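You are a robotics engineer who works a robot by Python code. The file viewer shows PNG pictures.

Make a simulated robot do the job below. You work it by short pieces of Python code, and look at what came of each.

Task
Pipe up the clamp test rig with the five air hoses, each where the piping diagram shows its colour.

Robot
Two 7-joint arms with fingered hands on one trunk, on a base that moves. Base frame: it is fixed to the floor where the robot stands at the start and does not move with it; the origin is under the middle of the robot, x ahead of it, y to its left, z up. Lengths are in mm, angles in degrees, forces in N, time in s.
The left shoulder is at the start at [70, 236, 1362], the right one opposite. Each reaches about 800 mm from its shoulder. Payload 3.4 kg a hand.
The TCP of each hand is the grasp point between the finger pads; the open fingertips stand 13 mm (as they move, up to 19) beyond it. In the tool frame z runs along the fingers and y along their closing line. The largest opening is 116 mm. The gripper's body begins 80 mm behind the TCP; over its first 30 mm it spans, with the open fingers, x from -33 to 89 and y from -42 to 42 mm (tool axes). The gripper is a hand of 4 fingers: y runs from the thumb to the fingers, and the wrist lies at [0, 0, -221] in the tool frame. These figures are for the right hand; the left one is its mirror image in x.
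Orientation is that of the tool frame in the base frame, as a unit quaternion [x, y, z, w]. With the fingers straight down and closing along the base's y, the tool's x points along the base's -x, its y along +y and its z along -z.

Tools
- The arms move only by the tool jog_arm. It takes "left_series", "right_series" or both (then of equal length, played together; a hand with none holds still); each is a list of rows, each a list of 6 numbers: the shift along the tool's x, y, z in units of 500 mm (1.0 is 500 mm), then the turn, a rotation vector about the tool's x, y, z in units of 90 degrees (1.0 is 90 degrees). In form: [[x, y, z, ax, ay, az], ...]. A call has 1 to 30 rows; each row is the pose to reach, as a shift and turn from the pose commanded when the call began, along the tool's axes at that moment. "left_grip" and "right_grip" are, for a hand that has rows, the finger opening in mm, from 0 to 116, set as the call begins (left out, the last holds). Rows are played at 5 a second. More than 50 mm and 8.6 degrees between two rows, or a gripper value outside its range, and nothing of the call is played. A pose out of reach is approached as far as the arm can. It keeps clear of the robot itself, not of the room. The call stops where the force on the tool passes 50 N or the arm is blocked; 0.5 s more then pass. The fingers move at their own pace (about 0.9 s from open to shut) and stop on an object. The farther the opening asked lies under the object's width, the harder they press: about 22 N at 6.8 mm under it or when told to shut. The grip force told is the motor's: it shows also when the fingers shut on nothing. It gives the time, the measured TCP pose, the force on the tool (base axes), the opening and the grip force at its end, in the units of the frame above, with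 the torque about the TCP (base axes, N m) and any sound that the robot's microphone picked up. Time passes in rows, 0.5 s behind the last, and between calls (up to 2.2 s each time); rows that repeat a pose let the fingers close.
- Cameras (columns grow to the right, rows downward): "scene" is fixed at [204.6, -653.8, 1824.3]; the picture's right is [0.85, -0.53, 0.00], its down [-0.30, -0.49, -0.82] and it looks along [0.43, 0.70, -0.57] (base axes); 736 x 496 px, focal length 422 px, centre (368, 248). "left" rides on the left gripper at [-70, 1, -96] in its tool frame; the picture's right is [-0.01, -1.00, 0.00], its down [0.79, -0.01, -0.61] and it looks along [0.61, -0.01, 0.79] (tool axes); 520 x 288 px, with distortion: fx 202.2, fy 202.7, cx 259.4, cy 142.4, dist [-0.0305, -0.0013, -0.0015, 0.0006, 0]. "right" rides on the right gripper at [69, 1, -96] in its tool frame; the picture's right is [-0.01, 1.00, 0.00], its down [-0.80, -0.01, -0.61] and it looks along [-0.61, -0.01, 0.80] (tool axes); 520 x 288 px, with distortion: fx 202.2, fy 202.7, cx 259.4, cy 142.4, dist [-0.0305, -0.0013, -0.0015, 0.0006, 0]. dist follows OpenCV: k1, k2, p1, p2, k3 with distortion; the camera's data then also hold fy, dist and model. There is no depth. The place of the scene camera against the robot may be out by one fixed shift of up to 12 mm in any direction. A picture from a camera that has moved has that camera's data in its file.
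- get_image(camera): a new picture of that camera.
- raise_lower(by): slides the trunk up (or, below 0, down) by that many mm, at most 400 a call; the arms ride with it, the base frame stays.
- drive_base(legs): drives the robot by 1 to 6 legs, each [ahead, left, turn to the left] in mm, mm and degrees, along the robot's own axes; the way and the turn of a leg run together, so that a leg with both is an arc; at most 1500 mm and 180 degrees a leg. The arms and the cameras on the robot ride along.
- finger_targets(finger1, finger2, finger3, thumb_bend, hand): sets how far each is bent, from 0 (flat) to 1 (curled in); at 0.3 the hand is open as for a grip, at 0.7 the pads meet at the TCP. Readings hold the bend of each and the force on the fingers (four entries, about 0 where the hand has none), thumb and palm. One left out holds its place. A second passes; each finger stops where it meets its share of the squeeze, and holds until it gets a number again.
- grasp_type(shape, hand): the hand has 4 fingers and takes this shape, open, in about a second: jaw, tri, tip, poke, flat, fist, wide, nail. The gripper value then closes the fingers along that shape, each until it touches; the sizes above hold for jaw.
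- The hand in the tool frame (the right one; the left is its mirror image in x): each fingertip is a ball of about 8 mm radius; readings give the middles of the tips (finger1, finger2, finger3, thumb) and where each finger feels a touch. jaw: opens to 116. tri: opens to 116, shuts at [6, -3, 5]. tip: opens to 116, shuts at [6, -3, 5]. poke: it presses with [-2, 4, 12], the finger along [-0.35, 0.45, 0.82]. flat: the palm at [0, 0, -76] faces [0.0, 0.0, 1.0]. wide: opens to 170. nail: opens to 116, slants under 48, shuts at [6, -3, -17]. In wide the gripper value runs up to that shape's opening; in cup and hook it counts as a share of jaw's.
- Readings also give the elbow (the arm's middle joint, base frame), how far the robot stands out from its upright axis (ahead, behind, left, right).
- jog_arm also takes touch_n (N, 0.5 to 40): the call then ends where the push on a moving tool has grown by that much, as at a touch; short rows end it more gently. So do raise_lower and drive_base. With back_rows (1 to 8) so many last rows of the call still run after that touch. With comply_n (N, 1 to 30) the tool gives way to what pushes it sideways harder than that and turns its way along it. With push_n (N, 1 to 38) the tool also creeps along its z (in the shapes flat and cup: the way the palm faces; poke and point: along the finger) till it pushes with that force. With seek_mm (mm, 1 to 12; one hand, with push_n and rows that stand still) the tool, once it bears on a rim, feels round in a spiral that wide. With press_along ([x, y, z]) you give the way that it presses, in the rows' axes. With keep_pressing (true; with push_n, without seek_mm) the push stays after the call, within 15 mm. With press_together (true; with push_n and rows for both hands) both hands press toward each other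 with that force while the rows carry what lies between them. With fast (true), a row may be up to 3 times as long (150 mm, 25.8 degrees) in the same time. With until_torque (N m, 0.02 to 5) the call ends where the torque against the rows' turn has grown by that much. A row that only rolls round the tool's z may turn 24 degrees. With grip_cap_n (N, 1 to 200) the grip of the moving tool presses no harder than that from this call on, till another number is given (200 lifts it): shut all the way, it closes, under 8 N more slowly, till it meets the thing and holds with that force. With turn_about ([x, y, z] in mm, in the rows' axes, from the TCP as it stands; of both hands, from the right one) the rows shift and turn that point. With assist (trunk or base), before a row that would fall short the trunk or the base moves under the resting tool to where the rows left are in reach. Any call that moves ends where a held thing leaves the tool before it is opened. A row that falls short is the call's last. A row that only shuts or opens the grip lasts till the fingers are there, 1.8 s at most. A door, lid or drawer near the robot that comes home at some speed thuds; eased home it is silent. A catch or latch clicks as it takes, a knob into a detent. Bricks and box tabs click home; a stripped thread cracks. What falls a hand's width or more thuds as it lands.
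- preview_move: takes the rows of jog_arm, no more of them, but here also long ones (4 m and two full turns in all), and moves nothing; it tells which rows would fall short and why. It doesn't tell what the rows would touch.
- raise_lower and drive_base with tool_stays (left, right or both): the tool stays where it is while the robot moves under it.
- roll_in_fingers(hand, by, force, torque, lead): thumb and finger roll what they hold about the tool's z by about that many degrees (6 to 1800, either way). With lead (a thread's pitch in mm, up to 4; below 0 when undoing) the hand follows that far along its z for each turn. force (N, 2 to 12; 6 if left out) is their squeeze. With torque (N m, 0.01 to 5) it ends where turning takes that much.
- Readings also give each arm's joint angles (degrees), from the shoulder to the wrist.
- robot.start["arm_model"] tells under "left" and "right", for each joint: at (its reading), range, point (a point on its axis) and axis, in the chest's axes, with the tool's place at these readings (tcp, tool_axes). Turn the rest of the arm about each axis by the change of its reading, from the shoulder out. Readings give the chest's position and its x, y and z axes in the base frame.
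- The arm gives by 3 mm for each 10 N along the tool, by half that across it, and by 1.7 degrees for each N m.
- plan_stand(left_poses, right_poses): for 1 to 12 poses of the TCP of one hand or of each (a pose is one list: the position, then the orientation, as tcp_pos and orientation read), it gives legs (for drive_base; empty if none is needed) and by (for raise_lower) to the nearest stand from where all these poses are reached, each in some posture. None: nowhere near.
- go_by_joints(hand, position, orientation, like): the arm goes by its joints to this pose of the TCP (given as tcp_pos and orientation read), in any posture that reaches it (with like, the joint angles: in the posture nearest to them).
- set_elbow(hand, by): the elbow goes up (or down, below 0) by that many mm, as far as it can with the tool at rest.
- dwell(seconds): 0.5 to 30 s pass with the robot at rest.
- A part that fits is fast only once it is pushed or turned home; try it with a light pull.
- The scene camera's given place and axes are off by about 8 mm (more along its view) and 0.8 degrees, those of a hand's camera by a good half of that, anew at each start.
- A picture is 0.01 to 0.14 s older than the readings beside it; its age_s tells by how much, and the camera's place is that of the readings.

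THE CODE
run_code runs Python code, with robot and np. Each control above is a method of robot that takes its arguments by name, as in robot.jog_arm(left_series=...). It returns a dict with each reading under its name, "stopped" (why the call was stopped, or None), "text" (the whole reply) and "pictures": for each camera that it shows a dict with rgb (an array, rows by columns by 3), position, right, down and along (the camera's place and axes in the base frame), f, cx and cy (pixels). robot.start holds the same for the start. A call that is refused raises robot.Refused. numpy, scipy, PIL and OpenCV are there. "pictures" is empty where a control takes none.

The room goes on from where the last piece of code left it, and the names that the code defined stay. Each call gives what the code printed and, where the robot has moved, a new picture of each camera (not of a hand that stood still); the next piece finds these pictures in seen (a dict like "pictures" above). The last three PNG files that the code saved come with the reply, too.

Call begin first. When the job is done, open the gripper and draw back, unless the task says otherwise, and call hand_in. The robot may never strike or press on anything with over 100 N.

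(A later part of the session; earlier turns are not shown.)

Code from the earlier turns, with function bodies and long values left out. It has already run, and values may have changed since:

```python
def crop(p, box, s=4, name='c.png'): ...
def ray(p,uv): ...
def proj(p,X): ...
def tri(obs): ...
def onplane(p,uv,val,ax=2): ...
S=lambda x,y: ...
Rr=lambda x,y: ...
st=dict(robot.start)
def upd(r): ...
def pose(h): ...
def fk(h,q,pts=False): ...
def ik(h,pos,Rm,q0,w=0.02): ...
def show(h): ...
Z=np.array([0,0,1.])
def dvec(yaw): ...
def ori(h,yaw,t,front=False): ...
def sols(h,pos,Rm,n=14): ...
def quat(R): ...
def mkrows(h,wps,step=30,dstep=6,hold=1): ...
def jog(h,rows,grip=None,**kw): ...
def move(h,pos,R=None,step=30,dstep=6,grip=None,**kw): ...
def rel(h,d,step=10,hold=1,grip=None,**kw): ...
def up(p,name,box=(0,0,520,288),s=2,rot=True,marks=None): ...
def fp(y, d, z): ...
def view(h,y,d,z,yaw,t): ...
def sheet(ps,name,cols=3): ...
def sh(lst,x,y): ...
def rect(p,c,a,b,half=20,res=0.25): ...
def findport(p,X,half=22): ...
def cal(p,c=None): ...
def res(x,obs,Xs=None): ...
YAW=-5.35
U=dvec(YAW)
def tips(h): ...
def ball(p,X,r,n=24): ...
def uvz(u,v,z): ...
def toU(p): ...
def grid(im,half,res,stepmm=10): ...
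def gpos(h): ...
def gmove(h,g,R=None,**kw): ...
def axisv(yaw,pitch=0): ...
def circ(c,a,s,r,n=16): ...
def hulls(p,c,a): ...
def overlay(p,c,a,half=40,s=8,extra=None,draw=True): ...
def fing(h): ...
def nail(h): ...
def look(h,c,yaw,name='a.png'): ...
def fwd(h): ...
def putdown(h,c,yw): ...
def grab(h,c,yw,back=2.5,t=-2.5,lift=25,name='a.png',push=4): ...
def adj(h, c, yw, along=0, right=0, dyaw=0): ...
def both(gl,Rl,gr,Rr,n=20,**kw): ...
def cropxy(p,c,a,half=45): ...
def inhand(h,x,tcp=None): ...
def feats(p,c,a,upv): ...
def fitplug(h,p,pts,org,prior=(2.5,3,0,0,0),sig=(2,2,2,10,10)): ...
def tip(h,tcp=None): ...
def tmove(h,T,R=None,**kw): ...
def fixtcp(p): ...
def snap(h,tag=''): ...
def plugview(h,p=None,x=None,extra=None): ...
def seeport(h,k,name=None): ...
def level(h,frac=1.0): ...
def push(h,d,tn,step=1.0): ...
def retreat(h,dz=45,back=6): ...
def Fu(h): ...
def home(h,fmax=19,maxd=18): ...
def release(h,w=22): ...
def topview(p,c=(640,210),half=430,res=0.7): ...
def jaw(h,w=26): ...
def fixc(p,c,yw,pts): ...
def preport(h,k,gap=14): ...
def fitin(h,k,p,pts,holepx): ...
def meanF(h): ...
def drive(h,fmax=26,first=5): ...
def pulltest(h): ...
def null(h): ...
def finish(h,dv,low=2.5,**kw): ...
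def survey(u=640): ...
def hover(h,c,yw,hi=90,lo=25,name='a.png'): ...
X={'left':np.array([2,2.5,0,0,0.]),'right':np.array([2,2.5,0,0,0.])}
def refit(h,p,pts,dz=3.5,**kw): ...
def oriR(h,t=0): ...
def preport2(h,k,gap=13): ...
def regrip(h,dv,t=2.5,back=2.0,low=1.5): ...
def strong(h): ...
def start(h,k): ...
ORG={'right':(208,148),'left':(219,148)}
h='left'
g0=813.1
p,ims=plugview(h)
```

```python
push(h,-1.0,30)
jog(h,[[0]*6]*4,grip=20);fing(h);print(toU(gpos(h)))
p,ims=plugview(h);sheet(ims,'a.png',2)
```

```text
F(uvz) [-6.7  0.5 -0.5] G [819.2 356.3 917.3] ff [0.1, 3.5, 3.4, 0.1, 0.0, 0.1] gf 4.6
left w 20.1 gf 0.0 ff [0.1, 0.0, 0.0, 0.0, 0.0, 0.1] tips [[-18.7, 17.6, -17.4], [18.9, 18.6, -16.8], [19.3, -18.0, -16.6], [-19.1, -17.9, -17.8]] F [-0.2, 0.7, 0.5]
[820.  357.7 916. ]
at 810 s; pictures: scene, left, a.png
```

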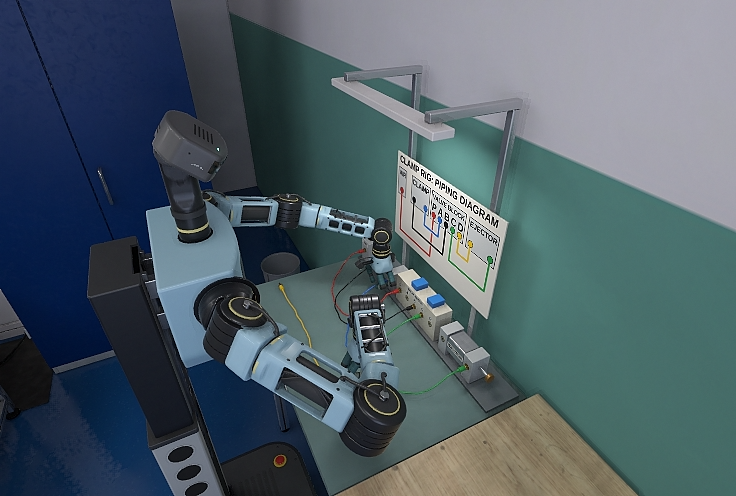

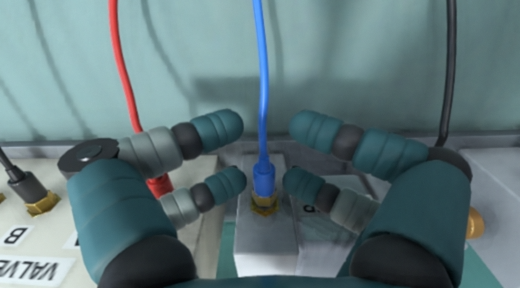

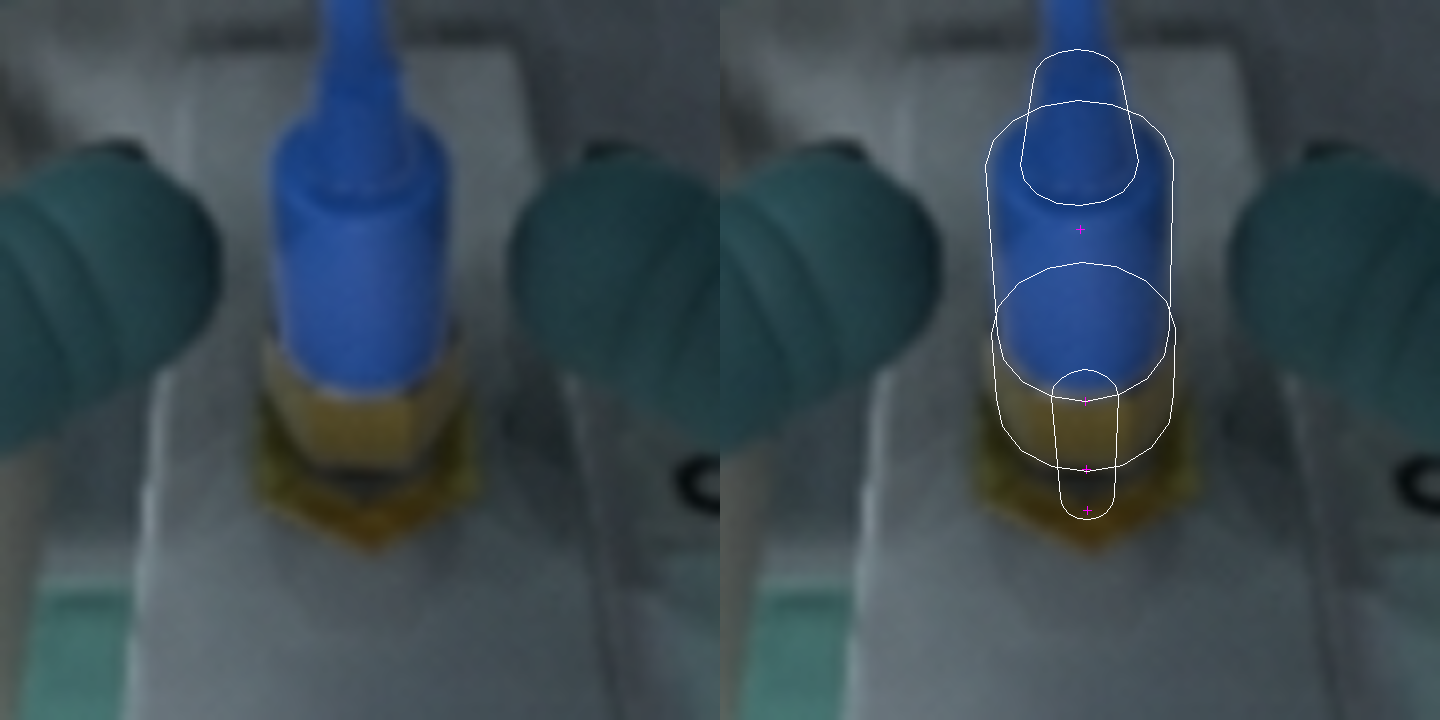

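```python
ok=finish('left',(1.8,-0.6,-4.0),low=2.5);print(ok)
```

```text
G [821.1 356.1 910.6] want [819.8 357.1 909.5]
left w 0.5 gf 21.9 ff [0.1, 19.7, 20.7, 0.0, 0.1, 0.0] tips [[-18.6, 5.8, -19.0], [19.7, 11.1, -18.5], [18.8, -11.2, -18.4], [-19.0, -5.2, -18.8]] F [0.0, 1.0, 0.4]
[None, [19.7, 5.5, -19.0], [19.6, -6.9, -17.7], None]
meanF [0.2 0.3 0.4] T [0.02, 0.05, 0.01] G [821.3 356.3 910.3]
meanF [0.1 0.2 0.1] T [-0.02, 0.04, 0.02] G [821.3 356.3 910.3]
F(uvz) [-9.5  0.7  0.8] G [822.6 357.3 910.9] ff [0.0, 20.0, 20.6, 0.0, 0.0, 0.0] gf 21.3
F(uvz) [-13.7  -0.5  -0.7] G [823.2 356.7 911. ] ff [0.1, 20.2, 20.4, 0.0, 0.0, 0.0] gf 21.9
  >> heard: snap
F(uvz) [-9.9 -0.1  0.7] G [828.  356.7 909.8] ff [0.0, 20.0, 20.7, 0.0, 0.0, 0.0] gf 22.0
F(uvz) [-13.7   0.    0.1] G [829.2 356.5 911.5] ff [0.0, 20.3, 20.4, 0.0, 0.1, 0.0] gf 22.2
F(uvz) [-17.6   0.7   0.1] G [829.5 356.4 911.1] ff [0.0, 20.1, 20.6, 0.1, 0.0, 0.0] gf 21.7
snap True
F(uvz) [-8.   0.5  0.1] G [829.1 356.3 911.2] ff [0.0, 20.2, 20.2, 0.0, 0.1, 0.0] gf 22.6
F(uvz) [ 4.1 -0.4  0.3] G [827.5 356.1 910.3] ff [0.0, 19.7, 20.0, 0.0, 0.0, 0.1] gf 22.3
F(uvz) [ 9.   0.1 -0.3] G [825.7 356.1 910.2] ff [0.0, 19.6, 20.4, 0.1, 0.1, 0.1] gf 21.4
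F(uvz) [ 4.1  0.3 -0.2] G [826.  356.1 910.4] ff [0.0, 19.8, 20.3, 0.1, 0.0, 0.0] gf 21.8
True
at 826 s; pictures: scene, left, a.png
```

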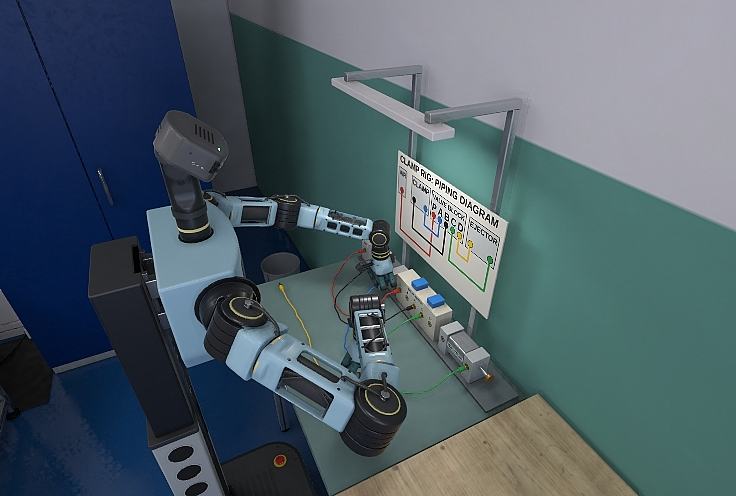

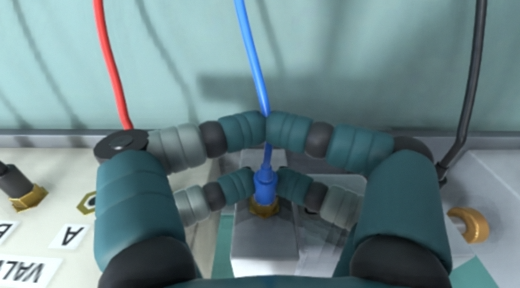

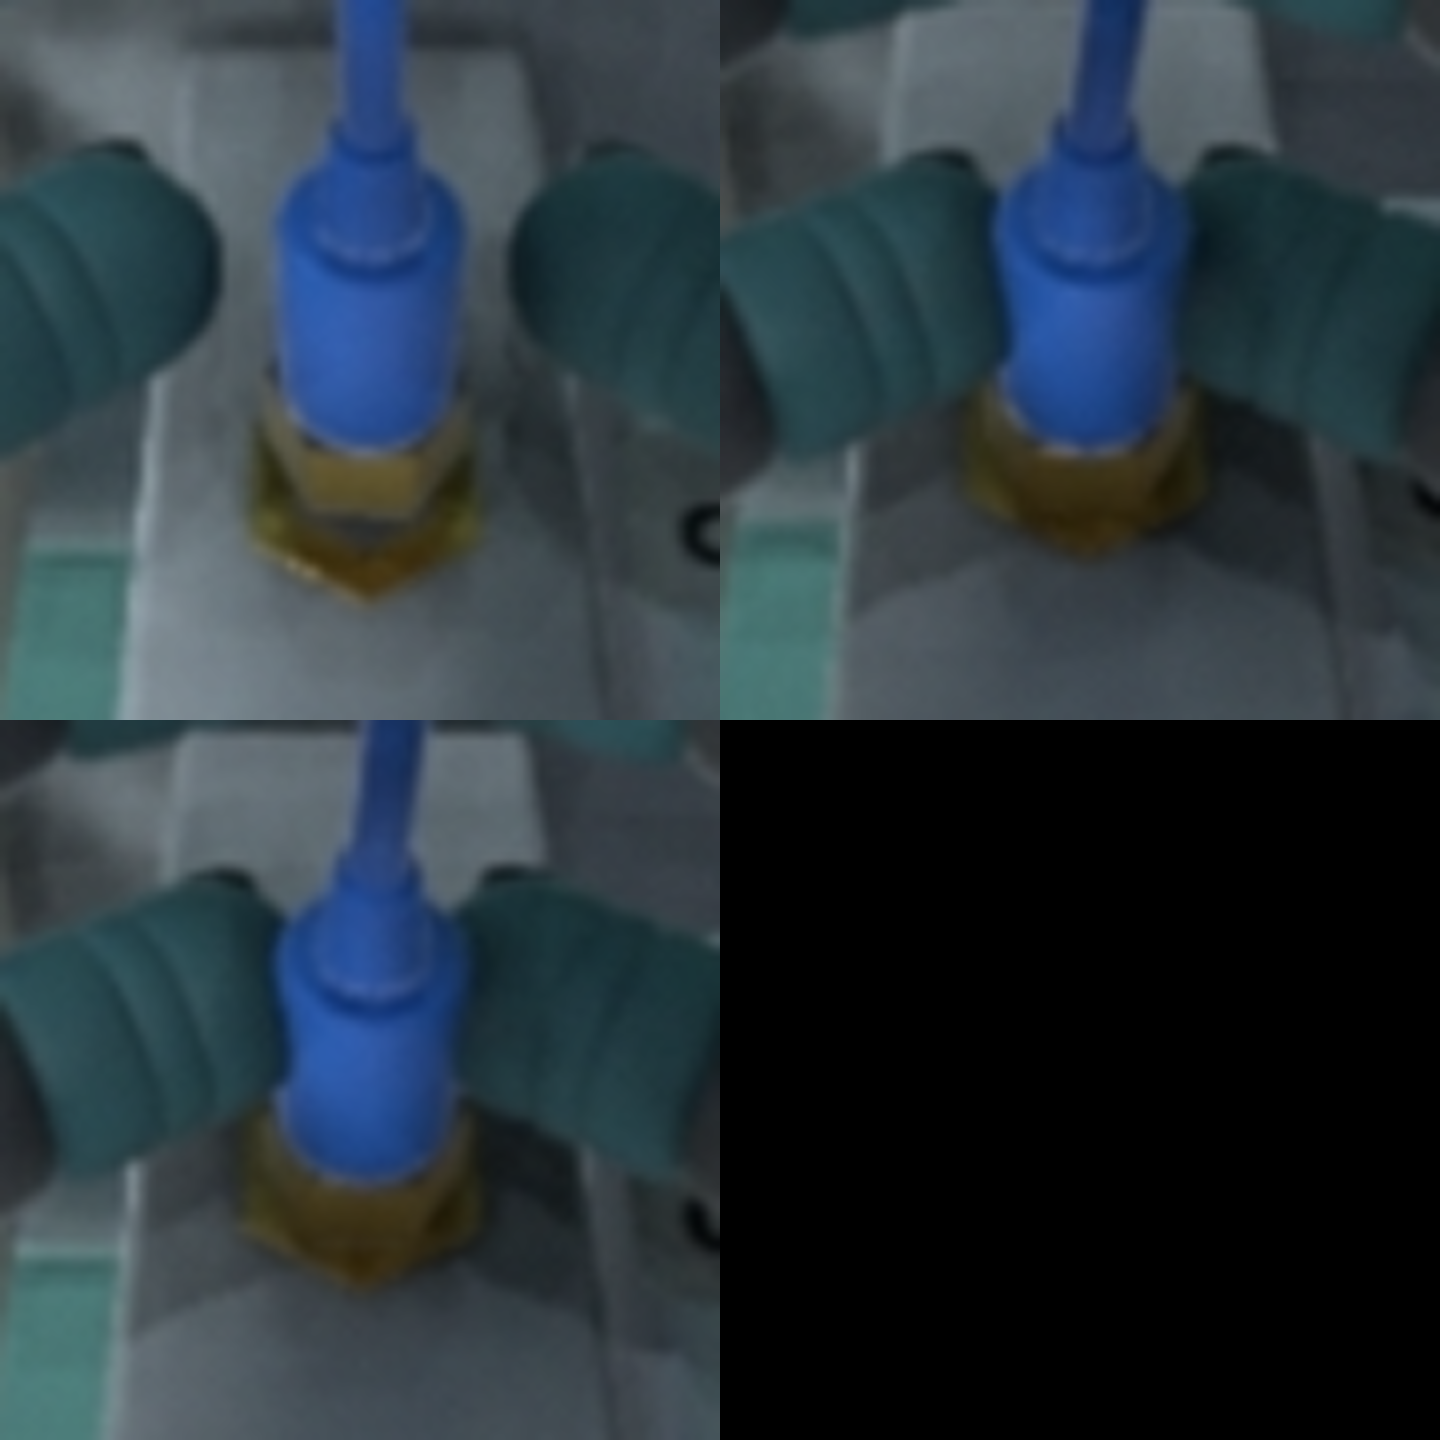

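```python
push(h,2,30);r=release('left',20);print(r['stopped'])
gmove('left',uvz(660,540,1050),ori('left',YAW,-10),step=35)
gmove('right',uvz(640,150,970),ori('right',YAW-40,-2),step=25,dstep=6)
gmove('right',uvz(680,235,965),ori('right',YAW,-2),step=20,dstep=6)
fing('right');show('right');show('left')
print({k:st[k] for k in st if 'base' in k or 'chest' in k or 'stands' in k})
```

```text
F(uvz) [-0.9 -0.8 -0.1] G [826.1 357.4 909.9] ff [0.1, 20.0, 20.3, 0.0, 0.0, 0.0] gf 22.1
None
right w 0.1 gf 4.6 ff [0.1, 2.5, 2.6, 0.0, 0.0, 0.0] tips [[19.2, 6.0, -16.9], [-18.5, 12.5, -17.4], [-18.8, -11.6, -18.6], [19.3, -4.7, -17.9]] F [0.3, -1.1, 0.0]
right p [679.3 172.7 948.2] z [-0.032, 0.002, -0.999] x [-0.995, 0.094, 0.032] F [0.3, -1.1, 0.0] w 0.1 gf 4.6 q [73.0, 4.0, -90.0, 76.0, 75.0, -85.0, -17.0] elb [547.0, -98.0, 1209.0] stop None
left p [ 688.   478.2 1036.6] z [-0.175, 0.018, -0.984] x [0.98, -0.093, -0.176] F [-0.1, -0.1, -1.0] w 19.8 gf 0.0 q [76.0, 71.0, -79.0, 101.0, 90.0, -98.0, -60.0] elb [460.0, 624.0, 1265.0] stop None
{'stands out': [519.0, 263.0, 552.0, 295.0], 'chest position': [234.9, 157.2, 1287.6], 'chest axes': [[0.9964, -0.0842, -0.0029], [0.0842, 0.9964, -0.0014], [0.003, 0.0011, 1.0]]}
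at 840 s; pictures: scene, right, left
```

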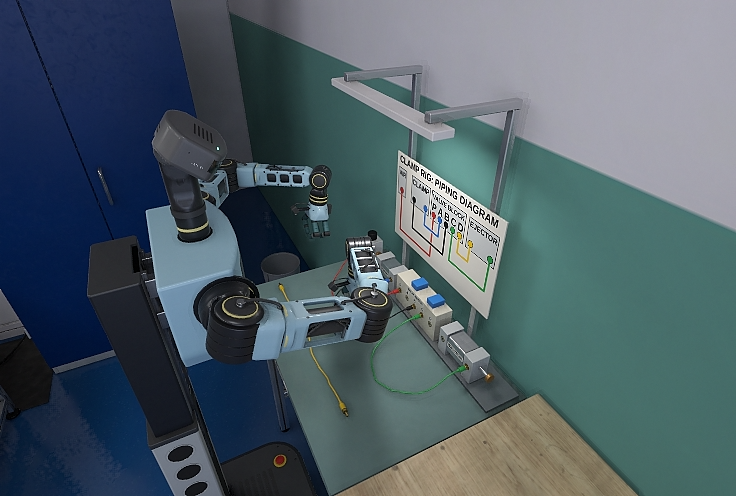

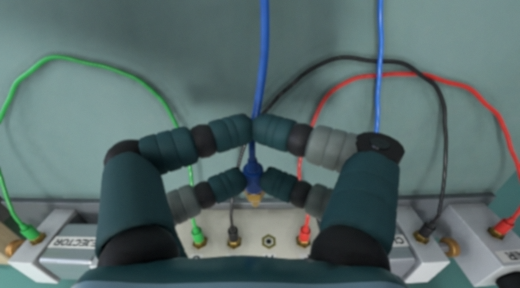

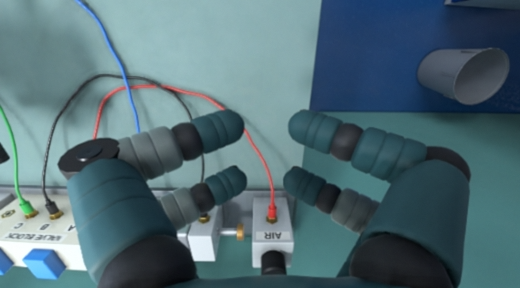

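```python
r=upd(robot.drive_base(legs=[[95,0,0]]));print(r['stopped'],toU(np.array(st['chest position'])),toU(gpos('right')),toU(gpos('left')))
h='right'
r=gmove(h,uvz(786,246,930),oriR(h,-2),step=10,touch_n=4)
r=gmove(h,uvz(786,246,918),oriR(h,-2),step=6,touch_n=4)
show(h);fing(h)
X[h]=np.array([2,4,0,0,0.])
p,ims=plugview(h);sheet(ims,'a.png',2)
```

```text
None [ 315.7  180.  1288.6] [775.8 235.6 962.3] [ 757.3  541.6 1048.9]
right p [784.5 174.1 899.6] z [-0.032, 0.004, -0.999] x [-0.995, 0.096, 0.032] F [0.2, 0.2, -1.1] w 0.1 gf 5.2 q [68.0, -1.0, -92.0, 65.0, 73.0, -80.0, -22.0] elb [632.0, -80.0, 1185.0] stop None
right w 0.1 gf 5.2 ff [0.0, 2.3, 2.7, 0.0, 0.1, 0.0] tips [[19.2, 6.0, -16.9], [-18.5, 12.5, -17.4], [-18.8, -11.6, -18.6], [19.3, -4.7, -17.9]] F [0.2, 0.2, -1.1]
at 845 s; pictures: scene, right, left, a.png
```

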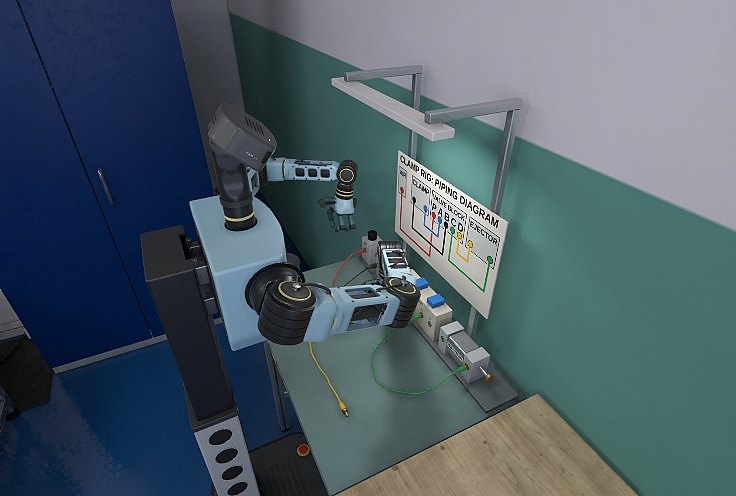

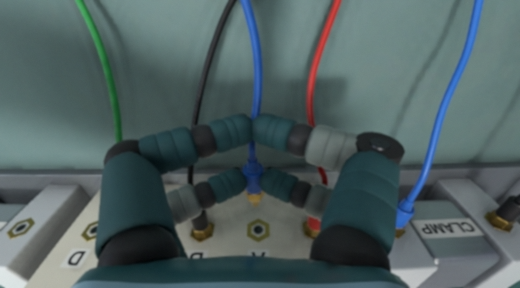

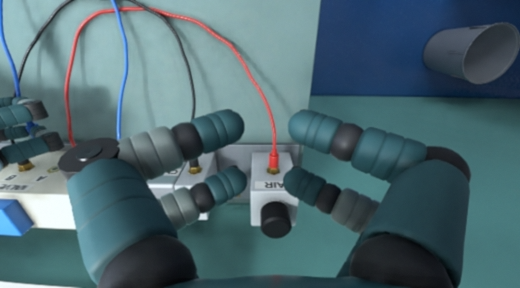

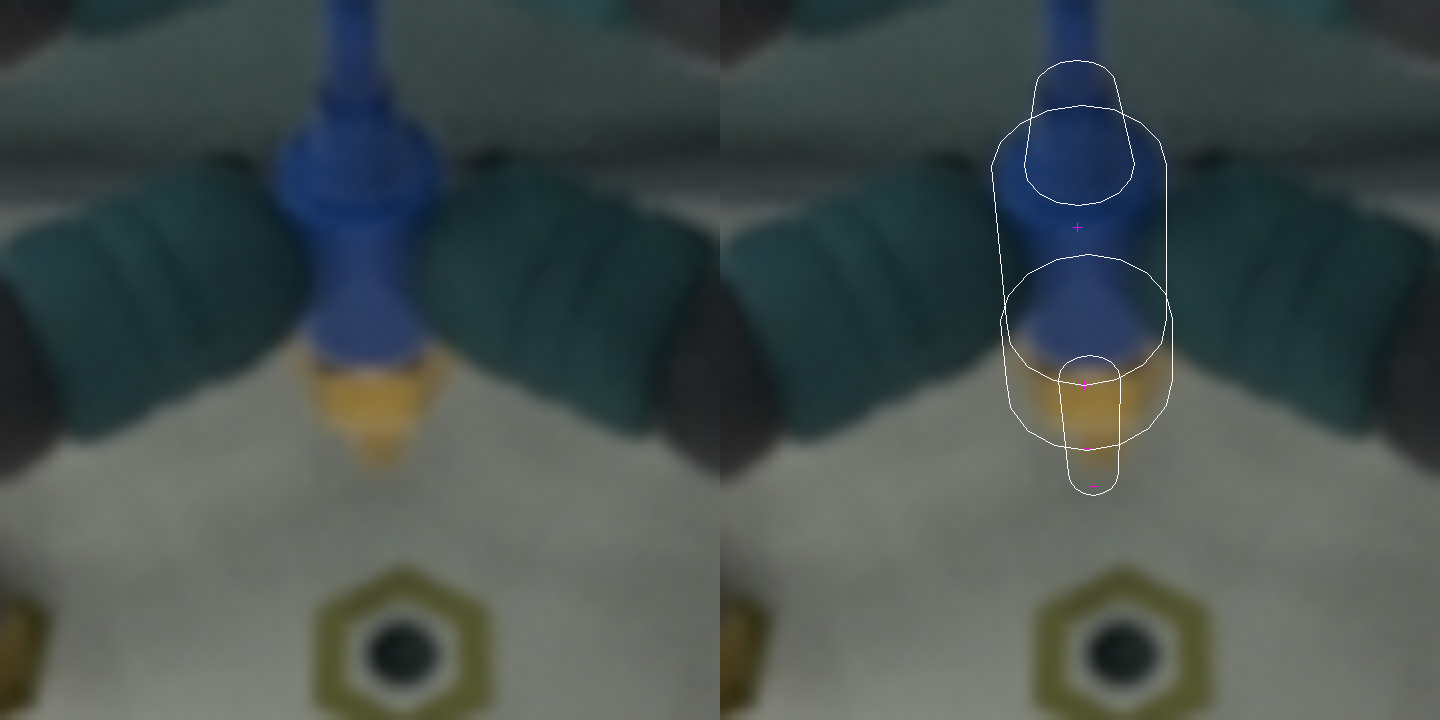

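```python
refit(h,p,[(360,226),(368,371),(374,431),(381,463)],dz=5)
preport2(h,'A');e,ims,p=seeport(h,'A','a.png');show(h);print(toU(gpos(h)))
```

```text
right s,dz,dy,pitch(down+),yaw [2.3 5.1 0.2 3.  0.8] res [-0.1 -0.1  0.2  0.2 -0.   0.  -0.1 -0.1] sd [1.5 1.2 0.2 0.7 0.5]
right w 0.1 gf 5.4 ff [0.0, 2.4, 2.6, 0.1, 0.0, 0.0] tips [[19.2, 6.0, -16.9], [-18.5, 12.5, -17.4], [-18.8, -11.6, -18.6], [19.3, -4.7, -17.9]] F [0.2, 0.5, -1.3]
right A score 0.92 seen-map [ 0.  0. -1.] port-tip [11.8 -0.3 -0.2] axis [ 0.3 -0.7]
right p [801.4 174.2 900. ] z [0.042, -0.004, -0.999] x [-0.994, 0.102, -0.042] F [0.2, 0.5, -1.3] w 0.1 gf 5.4 q [69.0, -2.0, -93.0, 64.0, 70.0, -78.0, -20.0] elb [630.0, -80.0, 1188.0] stop None
[799.9 248.  918.8]
at 846 s; pictures: scene, right, a.png
```

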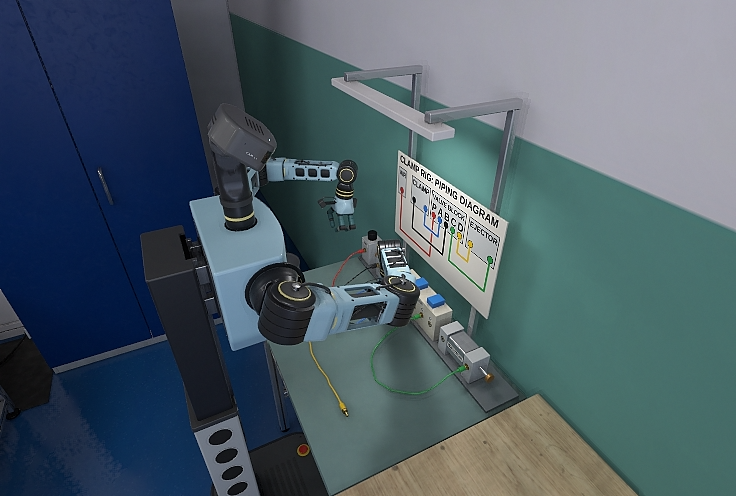

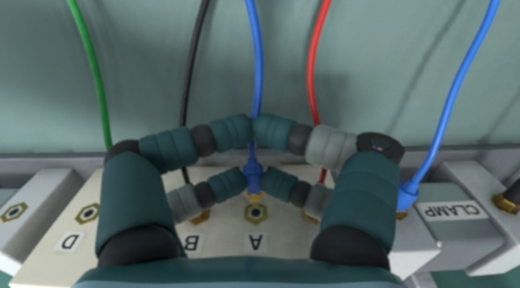

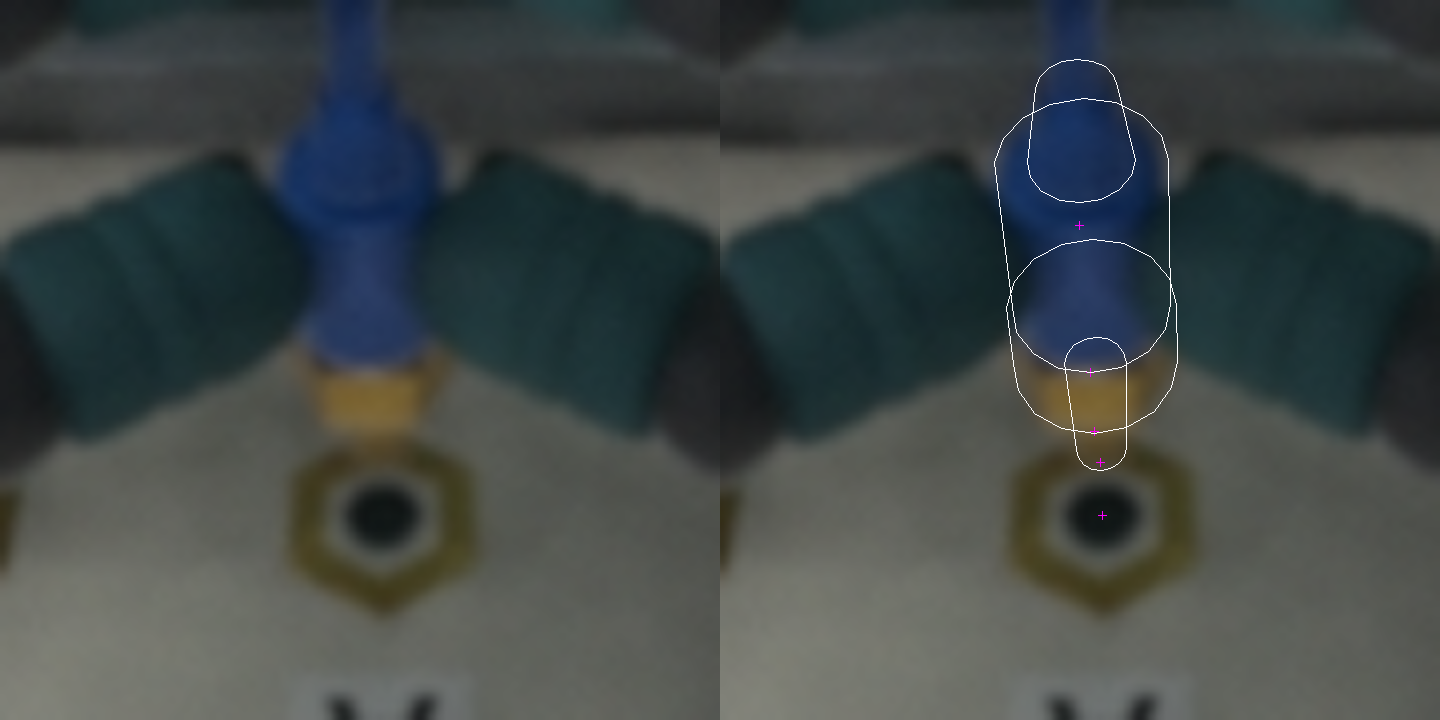

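```python
ok=start(h,'A');print(ok);fing(h);print(st.get('right_touch'))
```

```text
right A score 0.92 seen-map [ 0.  0. -1.] port-tip [11.8 -0.3 -0.2] axis [ 0.3 -0.7]
right A score 0.87 seen-map [ 0.   0.7 -1.7] port-tip [ 5.6 -0.3  0.4] axis [ 0.2 -0.6]
G at face contact 811.3126577593177
STOPPED: stopped in row 14 (right hand): the force on the tool changed by as much as was asked; the commanded pose now lies on the row's line, as far along as the tool got
F(uvz) [-3.5 -1.3 -0.6] G [817.5 250.1 920.2] ff [0.0, 2.2, 2.6, 0.1, 0.0, 0.0] gf 5.4
depth 6.218817648434879
F(uvz) [-4.7 -0.3  0.8] G [817.9 250.  919.8] ff [0.1, 2.3, 2.7, 0.0, 0.0, 0.0] gf 5.5
depth 6.626399081226168
F(uvz) [-3.9  0.2  0.1] G [819.5 247.4 919. ] ff [0.0, 2.2, 2.5, 0.0, 0.1, 0.0] gf 5.1
depth 8.181806465364389
F(uvz) [-6.2 -0.3  0.3] G [818.9 247.3 919.6] ff [0.0, 2.1, 2.8, 0.0, 0.0, 0.1] gf 5.0
depth 7.5943901927809065
True
right w 0.1 gf 5.0 ff [0.0, 2.1, 2.8, 0.0, 0.0, 0.1] tips [[19.0, 7.0, -16.1], [-19.0, 10.9, -18.9], [-18.8, -11.6, -18.6], [19.3, -4.7, -17.9]] F [-6.2, 0.3, 0.3]
[None, [-18.7, 4.5, -16.3], [-18.0, -5.1, -15.4], None]
at 854 s; pictures: scene, right, a.png
```

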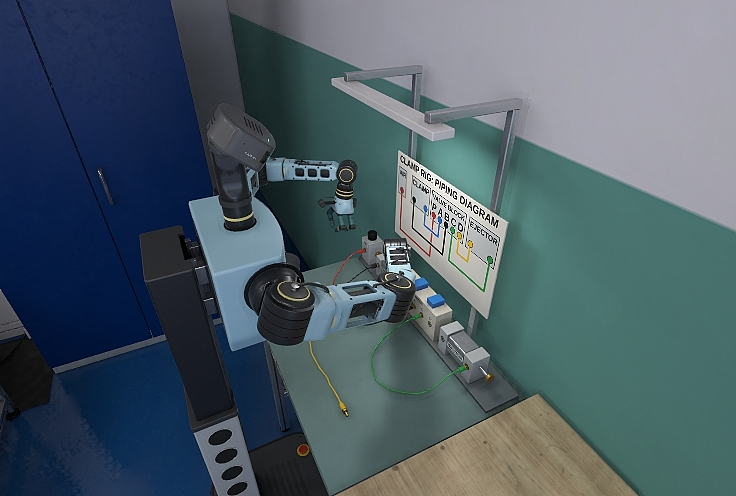

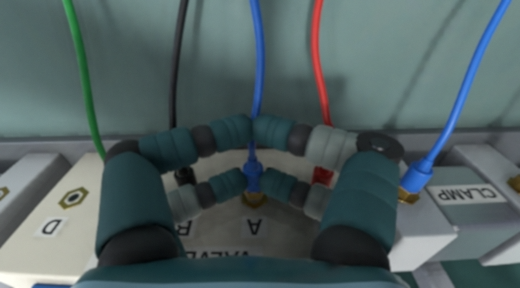

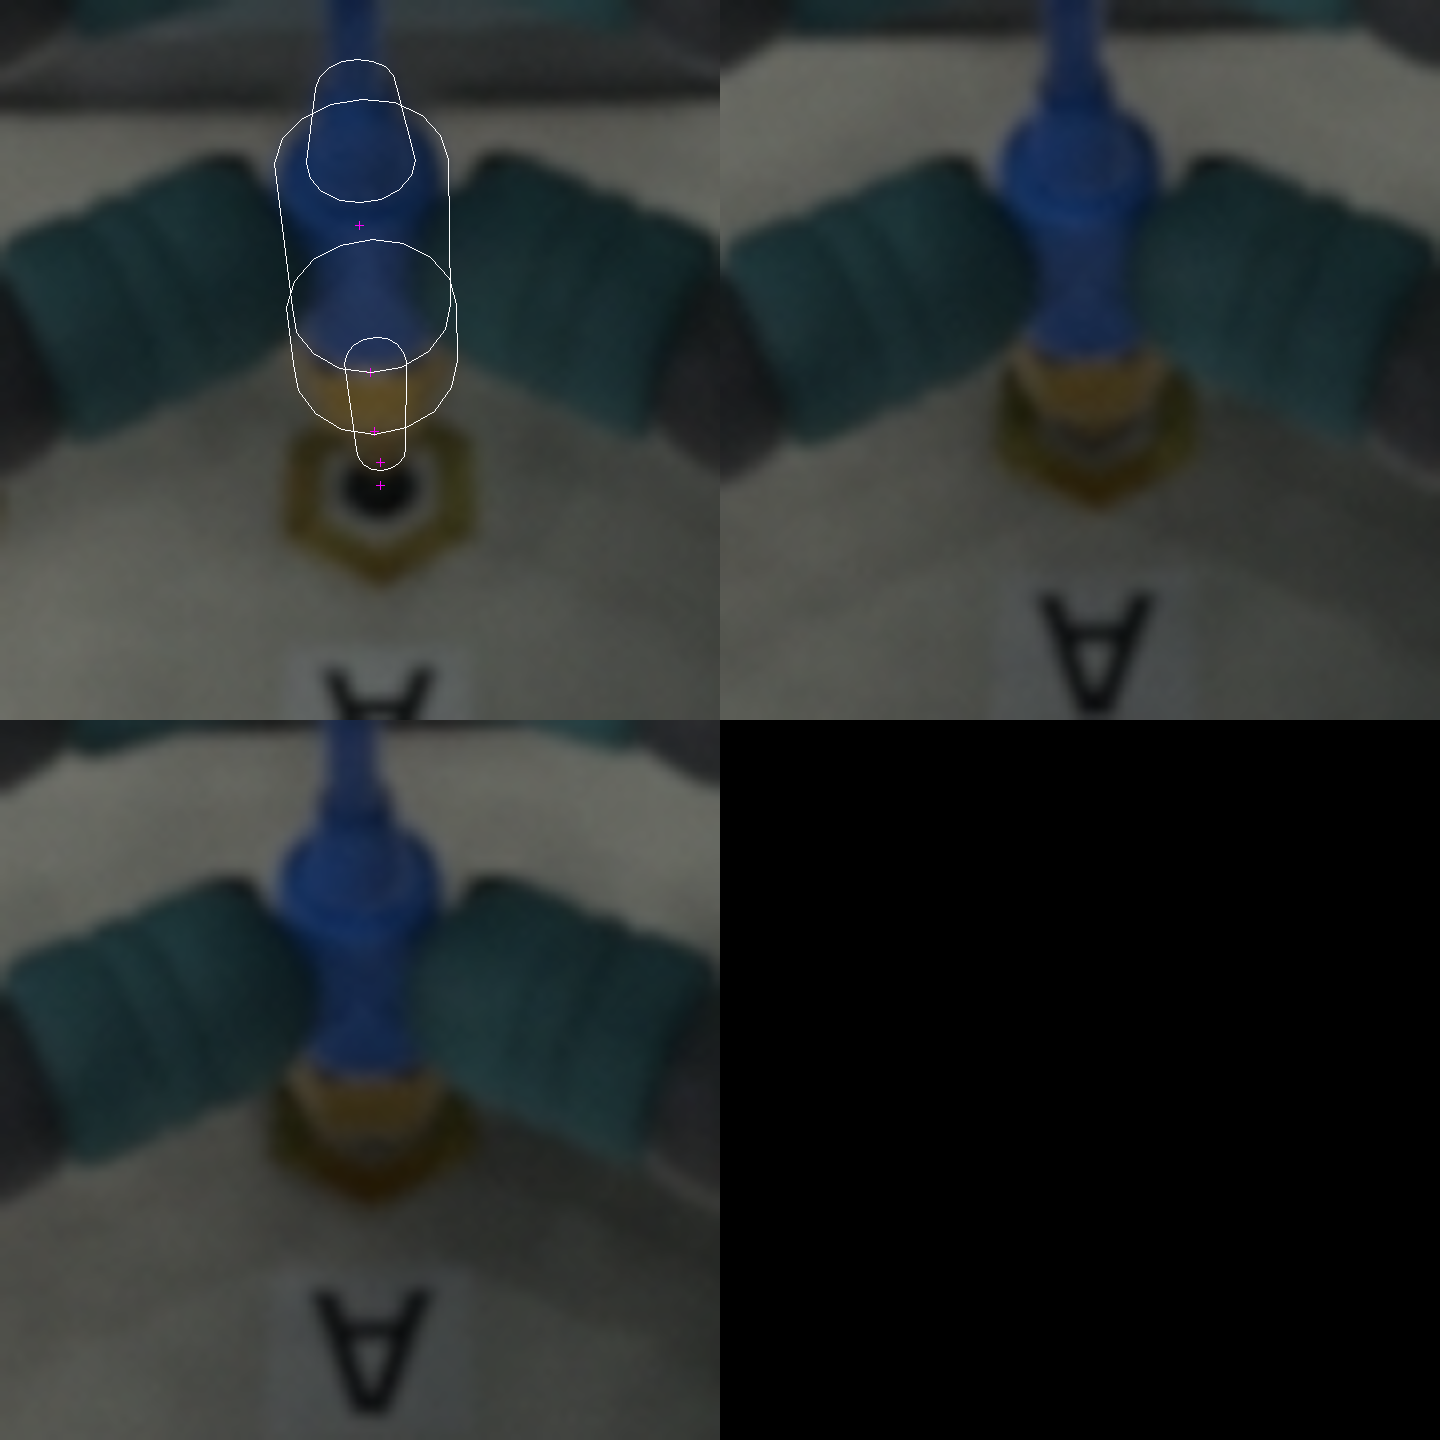

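```python
push(h,-1.5,30)
jog(h,[[0]*6]*4,grip=18);fing(h);print(toU(gpos(h)),st.get('right_touch'))
p,ims=plugview(h);sheet(ims,'a.png',2)
```

```text
F(uvz) [-4.1  0.4  0.6] G [818.9 247.  919.8] ff [0.0, 2.1, 2.4, 0.0, 0.0, 0.0] gf 4.9
right w 19.0 gf 0.2 ff [0.0, 0.1, 0.0, 0.1, 0.1, 0.1] tips [[19.2, 17.3, -16.6], [-19.3, 17.0, -18.4], [-19.5, -17.2, -17.0], [19.2, -18.5, -18.5]] F [0.2, 0.4, 0.9]
[819.2 246.9 919.7] [None, [-18.3, 4.7, -15.5], [-17.7, -5.2, -16.3], None]
at 857 s; pictures: scene, right, a.png
```

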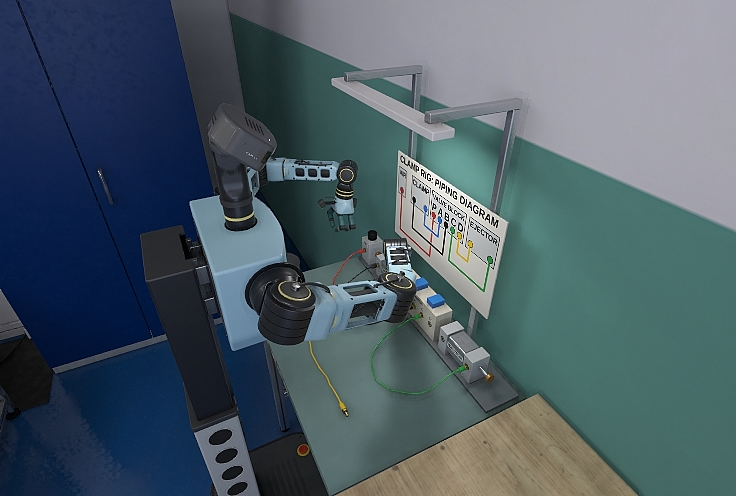

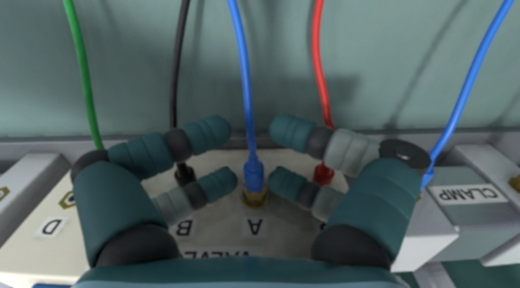

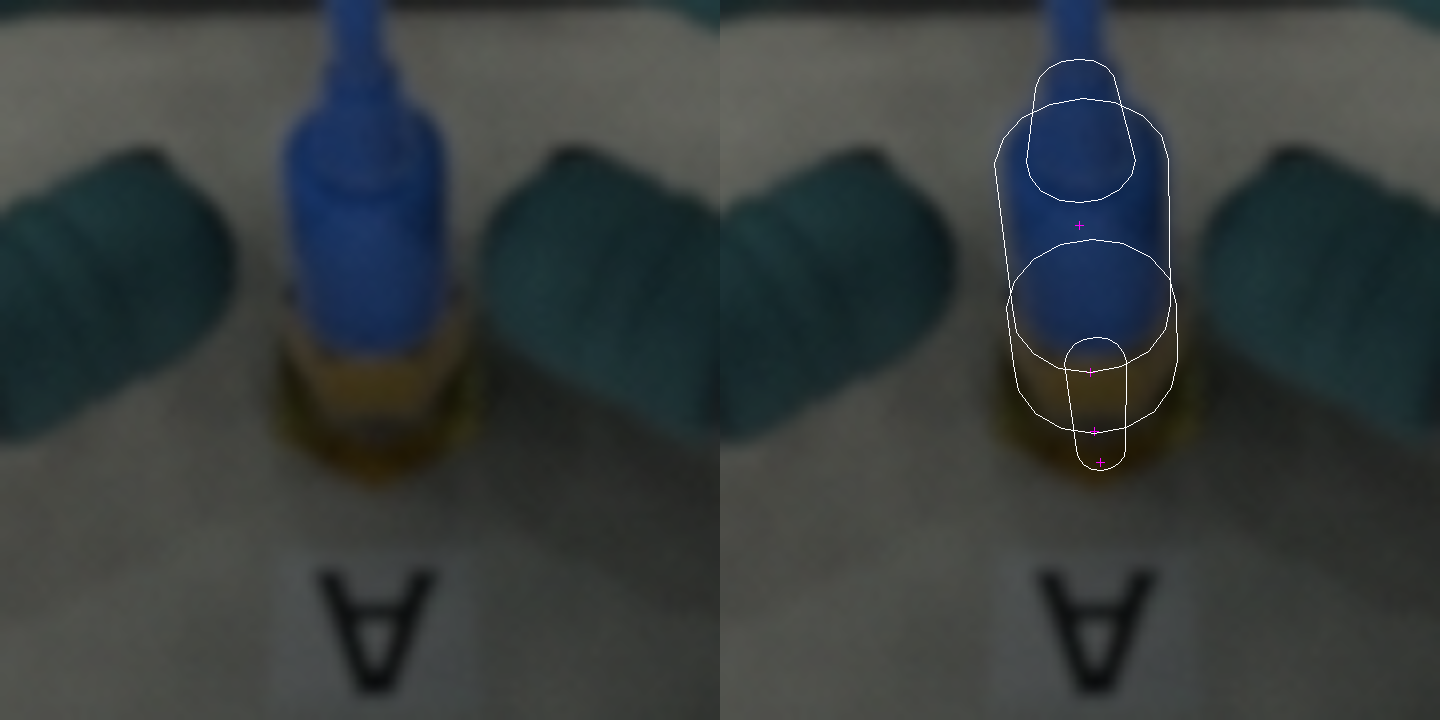

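```python
r=retreat(h);print(r['stopped'],toU(gpos(h)))
rel(h,Z*25-U*10,step=20)
jaw(h,24);ORG[h]=(208,118)
gmove(h,uvz(800,247.5,960),oriR(h,2.5),step=15)
gmove(h,uvz(818,247.5,940),oriR(h,2.5),step=8,touch_n=3)
gmove(h,uvz(818,247.5,922),oriR(h,2.5),step=4,touch_n=3)
fing(h);show(h);print(toU(gpos(h)))
X[h]=np.array([3,10,0,2.5,0.])
p,ims=plugview(h);sheet(ims,'a.png',2)
```

```text
None [ 753.9  247.5 1003.5]
right w 23.3 gf 0.1 ff [0.0, 0.0, 0.1, 0.0, 0.0, 0.0] tips [[19.1, 19.6, 5.2], [-19.3, 19.5, 4.8], [-19.5, -20.1, 4.8], [19.1, -20.5, 4.6]] F [-0.4, -0.5, 0.8]
right p [818.6 173.5 926. ] z [0.042, -0.006, -0.999] x [-0.994, 0.1, -0.042] F [-0.4, -0.5, 0.8] w 23.3 gf 0.1 q [71.0, -3.0, -90.0, 62.0, 70.0, -81.0, -23.0] elb [638.0, -74.0, 1198.0] stop None
[818.1 248.9 921.8]
at 870 s; pictures: scene, right, a.png
```

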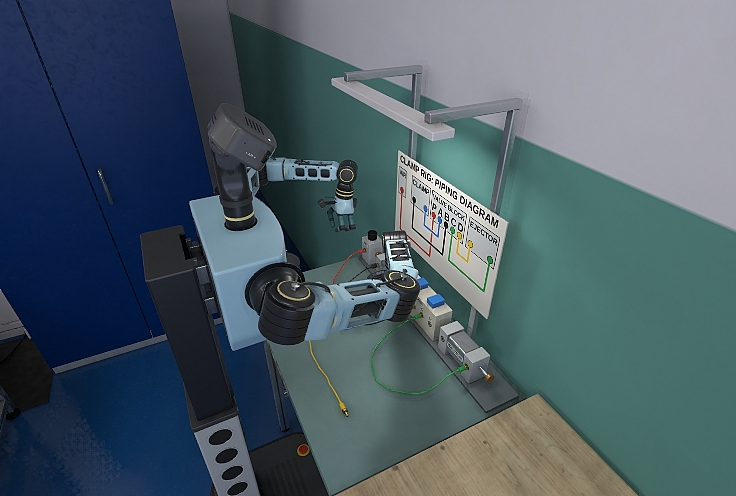

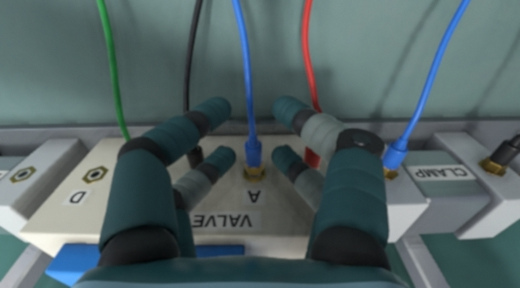

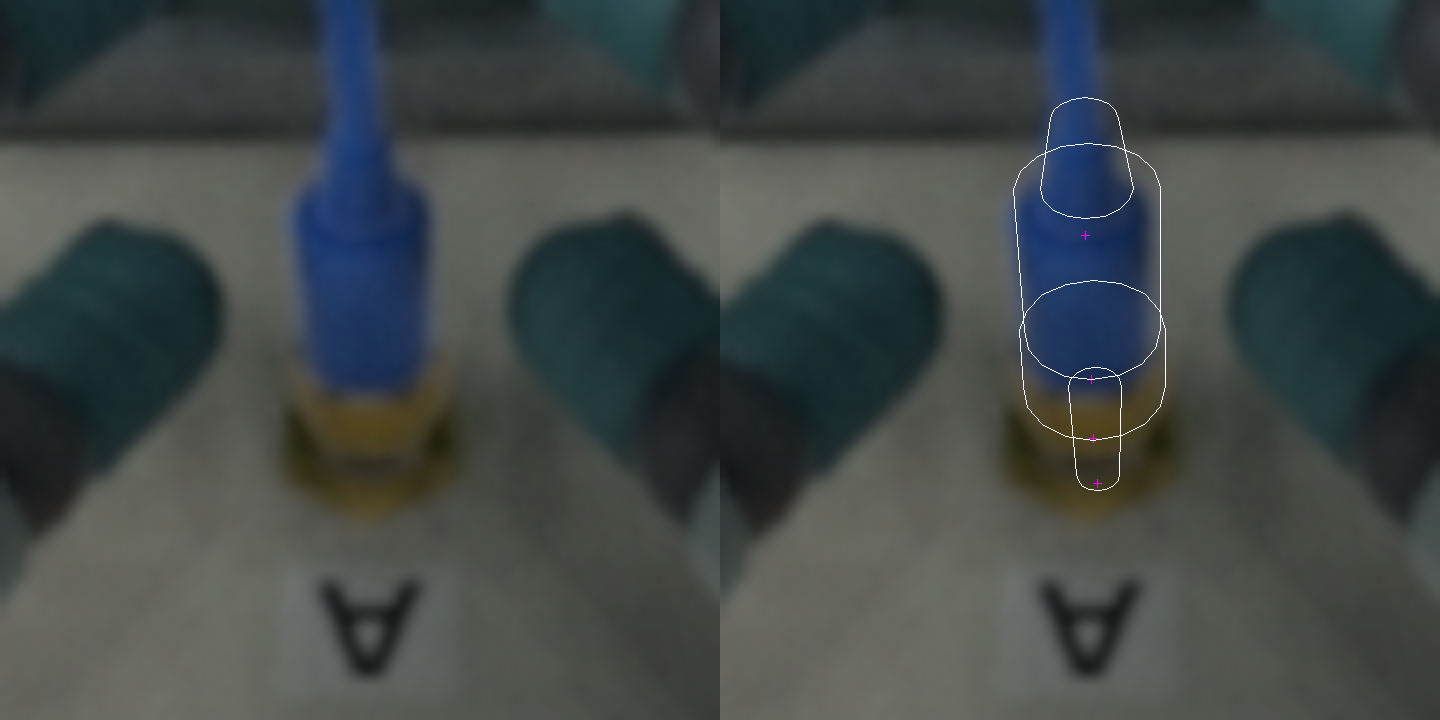

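```python
ok=finish('right',(3.5,-0.6,-9.5),low=2.5);print(ok)
```

```text
G [819.  247.3 909.6] want [819.6 248.3 909.8]
right w 0.0 gf 22.2 ff [0.0, 20.5, 20.8, 0.1, 0.0, 0.0] tips [[19.4, 3.5, 4.9], [-18.8, 11.6, 5.1], [-18.9, -9.4, 3.9], [19.1, -7.0, 4.9]] F [0.1, 0.4, -0.2]
[None, [-18.4, 6.9, 2.6], [-18.8, -5.1, 3.6], None]
meanF [ 0.4 -0.3 -0. ] T [-0.01, 0.08, 0.02] G [819.3 247.2 909.1]
F(uvz) [-8.9 -0.1  0.5] G [820.3 247.7 908.8] ff [0.0, 20.5, 21.2, 0.1, 0.1, 0.0] gf 22.1
F(uvz) [-11.7  -0.4  -0.6] G [821.8 247.8 910.3] ff [0.0, 20.7, 20.9, 0.0, 0.0, 0.0] gf 21.8
F(uvz) [-14.8  -0.8   0.3] G [823.9 249.  908.4] ff [0.0, 20.3, 21.8, 0.0, 0.0, 0.1] gf 22.1
  >> heard: snap
F(uvz) [-11.    0.4  -0.1] G [826.4 247.  909. ] ff [0.0, 20.7, 21.3, 0.0, 0.1, 0.1] gf 21.9
F(uvz) [-13.1  -1.6   0. ] G [826.7 248.4 908.6] ff [0.0, 20.4, 21.9, 0.0, 0.0, 0.0] gf 22.4
F(uvz) [-18.6  -1.3  -0.6] G [827.1 248.5 908.6] ff [0.0, 20.5, 21.8, 0.0, 0.0, 0.1] gf 22.1
snap True
F(uvz) [-8.6 -0.2  0.3] G [826.6 248.4 908.5] ff [0.0, 20.6, 21.0, 0.0, 0.1, 0.0] gf 22.1
F(uvz) [ 2.   0.7 -0.5] G [825.  247.9 909.1] ff [0.1, 20.6, 20.7, 0.0, 0.0, 0.1] gf 22.3
F(uvz) [ 6.2 -0.1  0. ] G [824.6 247.7 908.8] ff [0.0, 19.9, 20.2, 0.0, 0.0, 0.1] gf 21.7
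F(uvz) [ 0.7 -1.   0.1] G [824.8 248.  909.3] ff [0.0, 19.7, 21.4, 0.0, 0.1, 0.1] gf 22.2
True
at 887 s; pictures: scene, right, a.png
```

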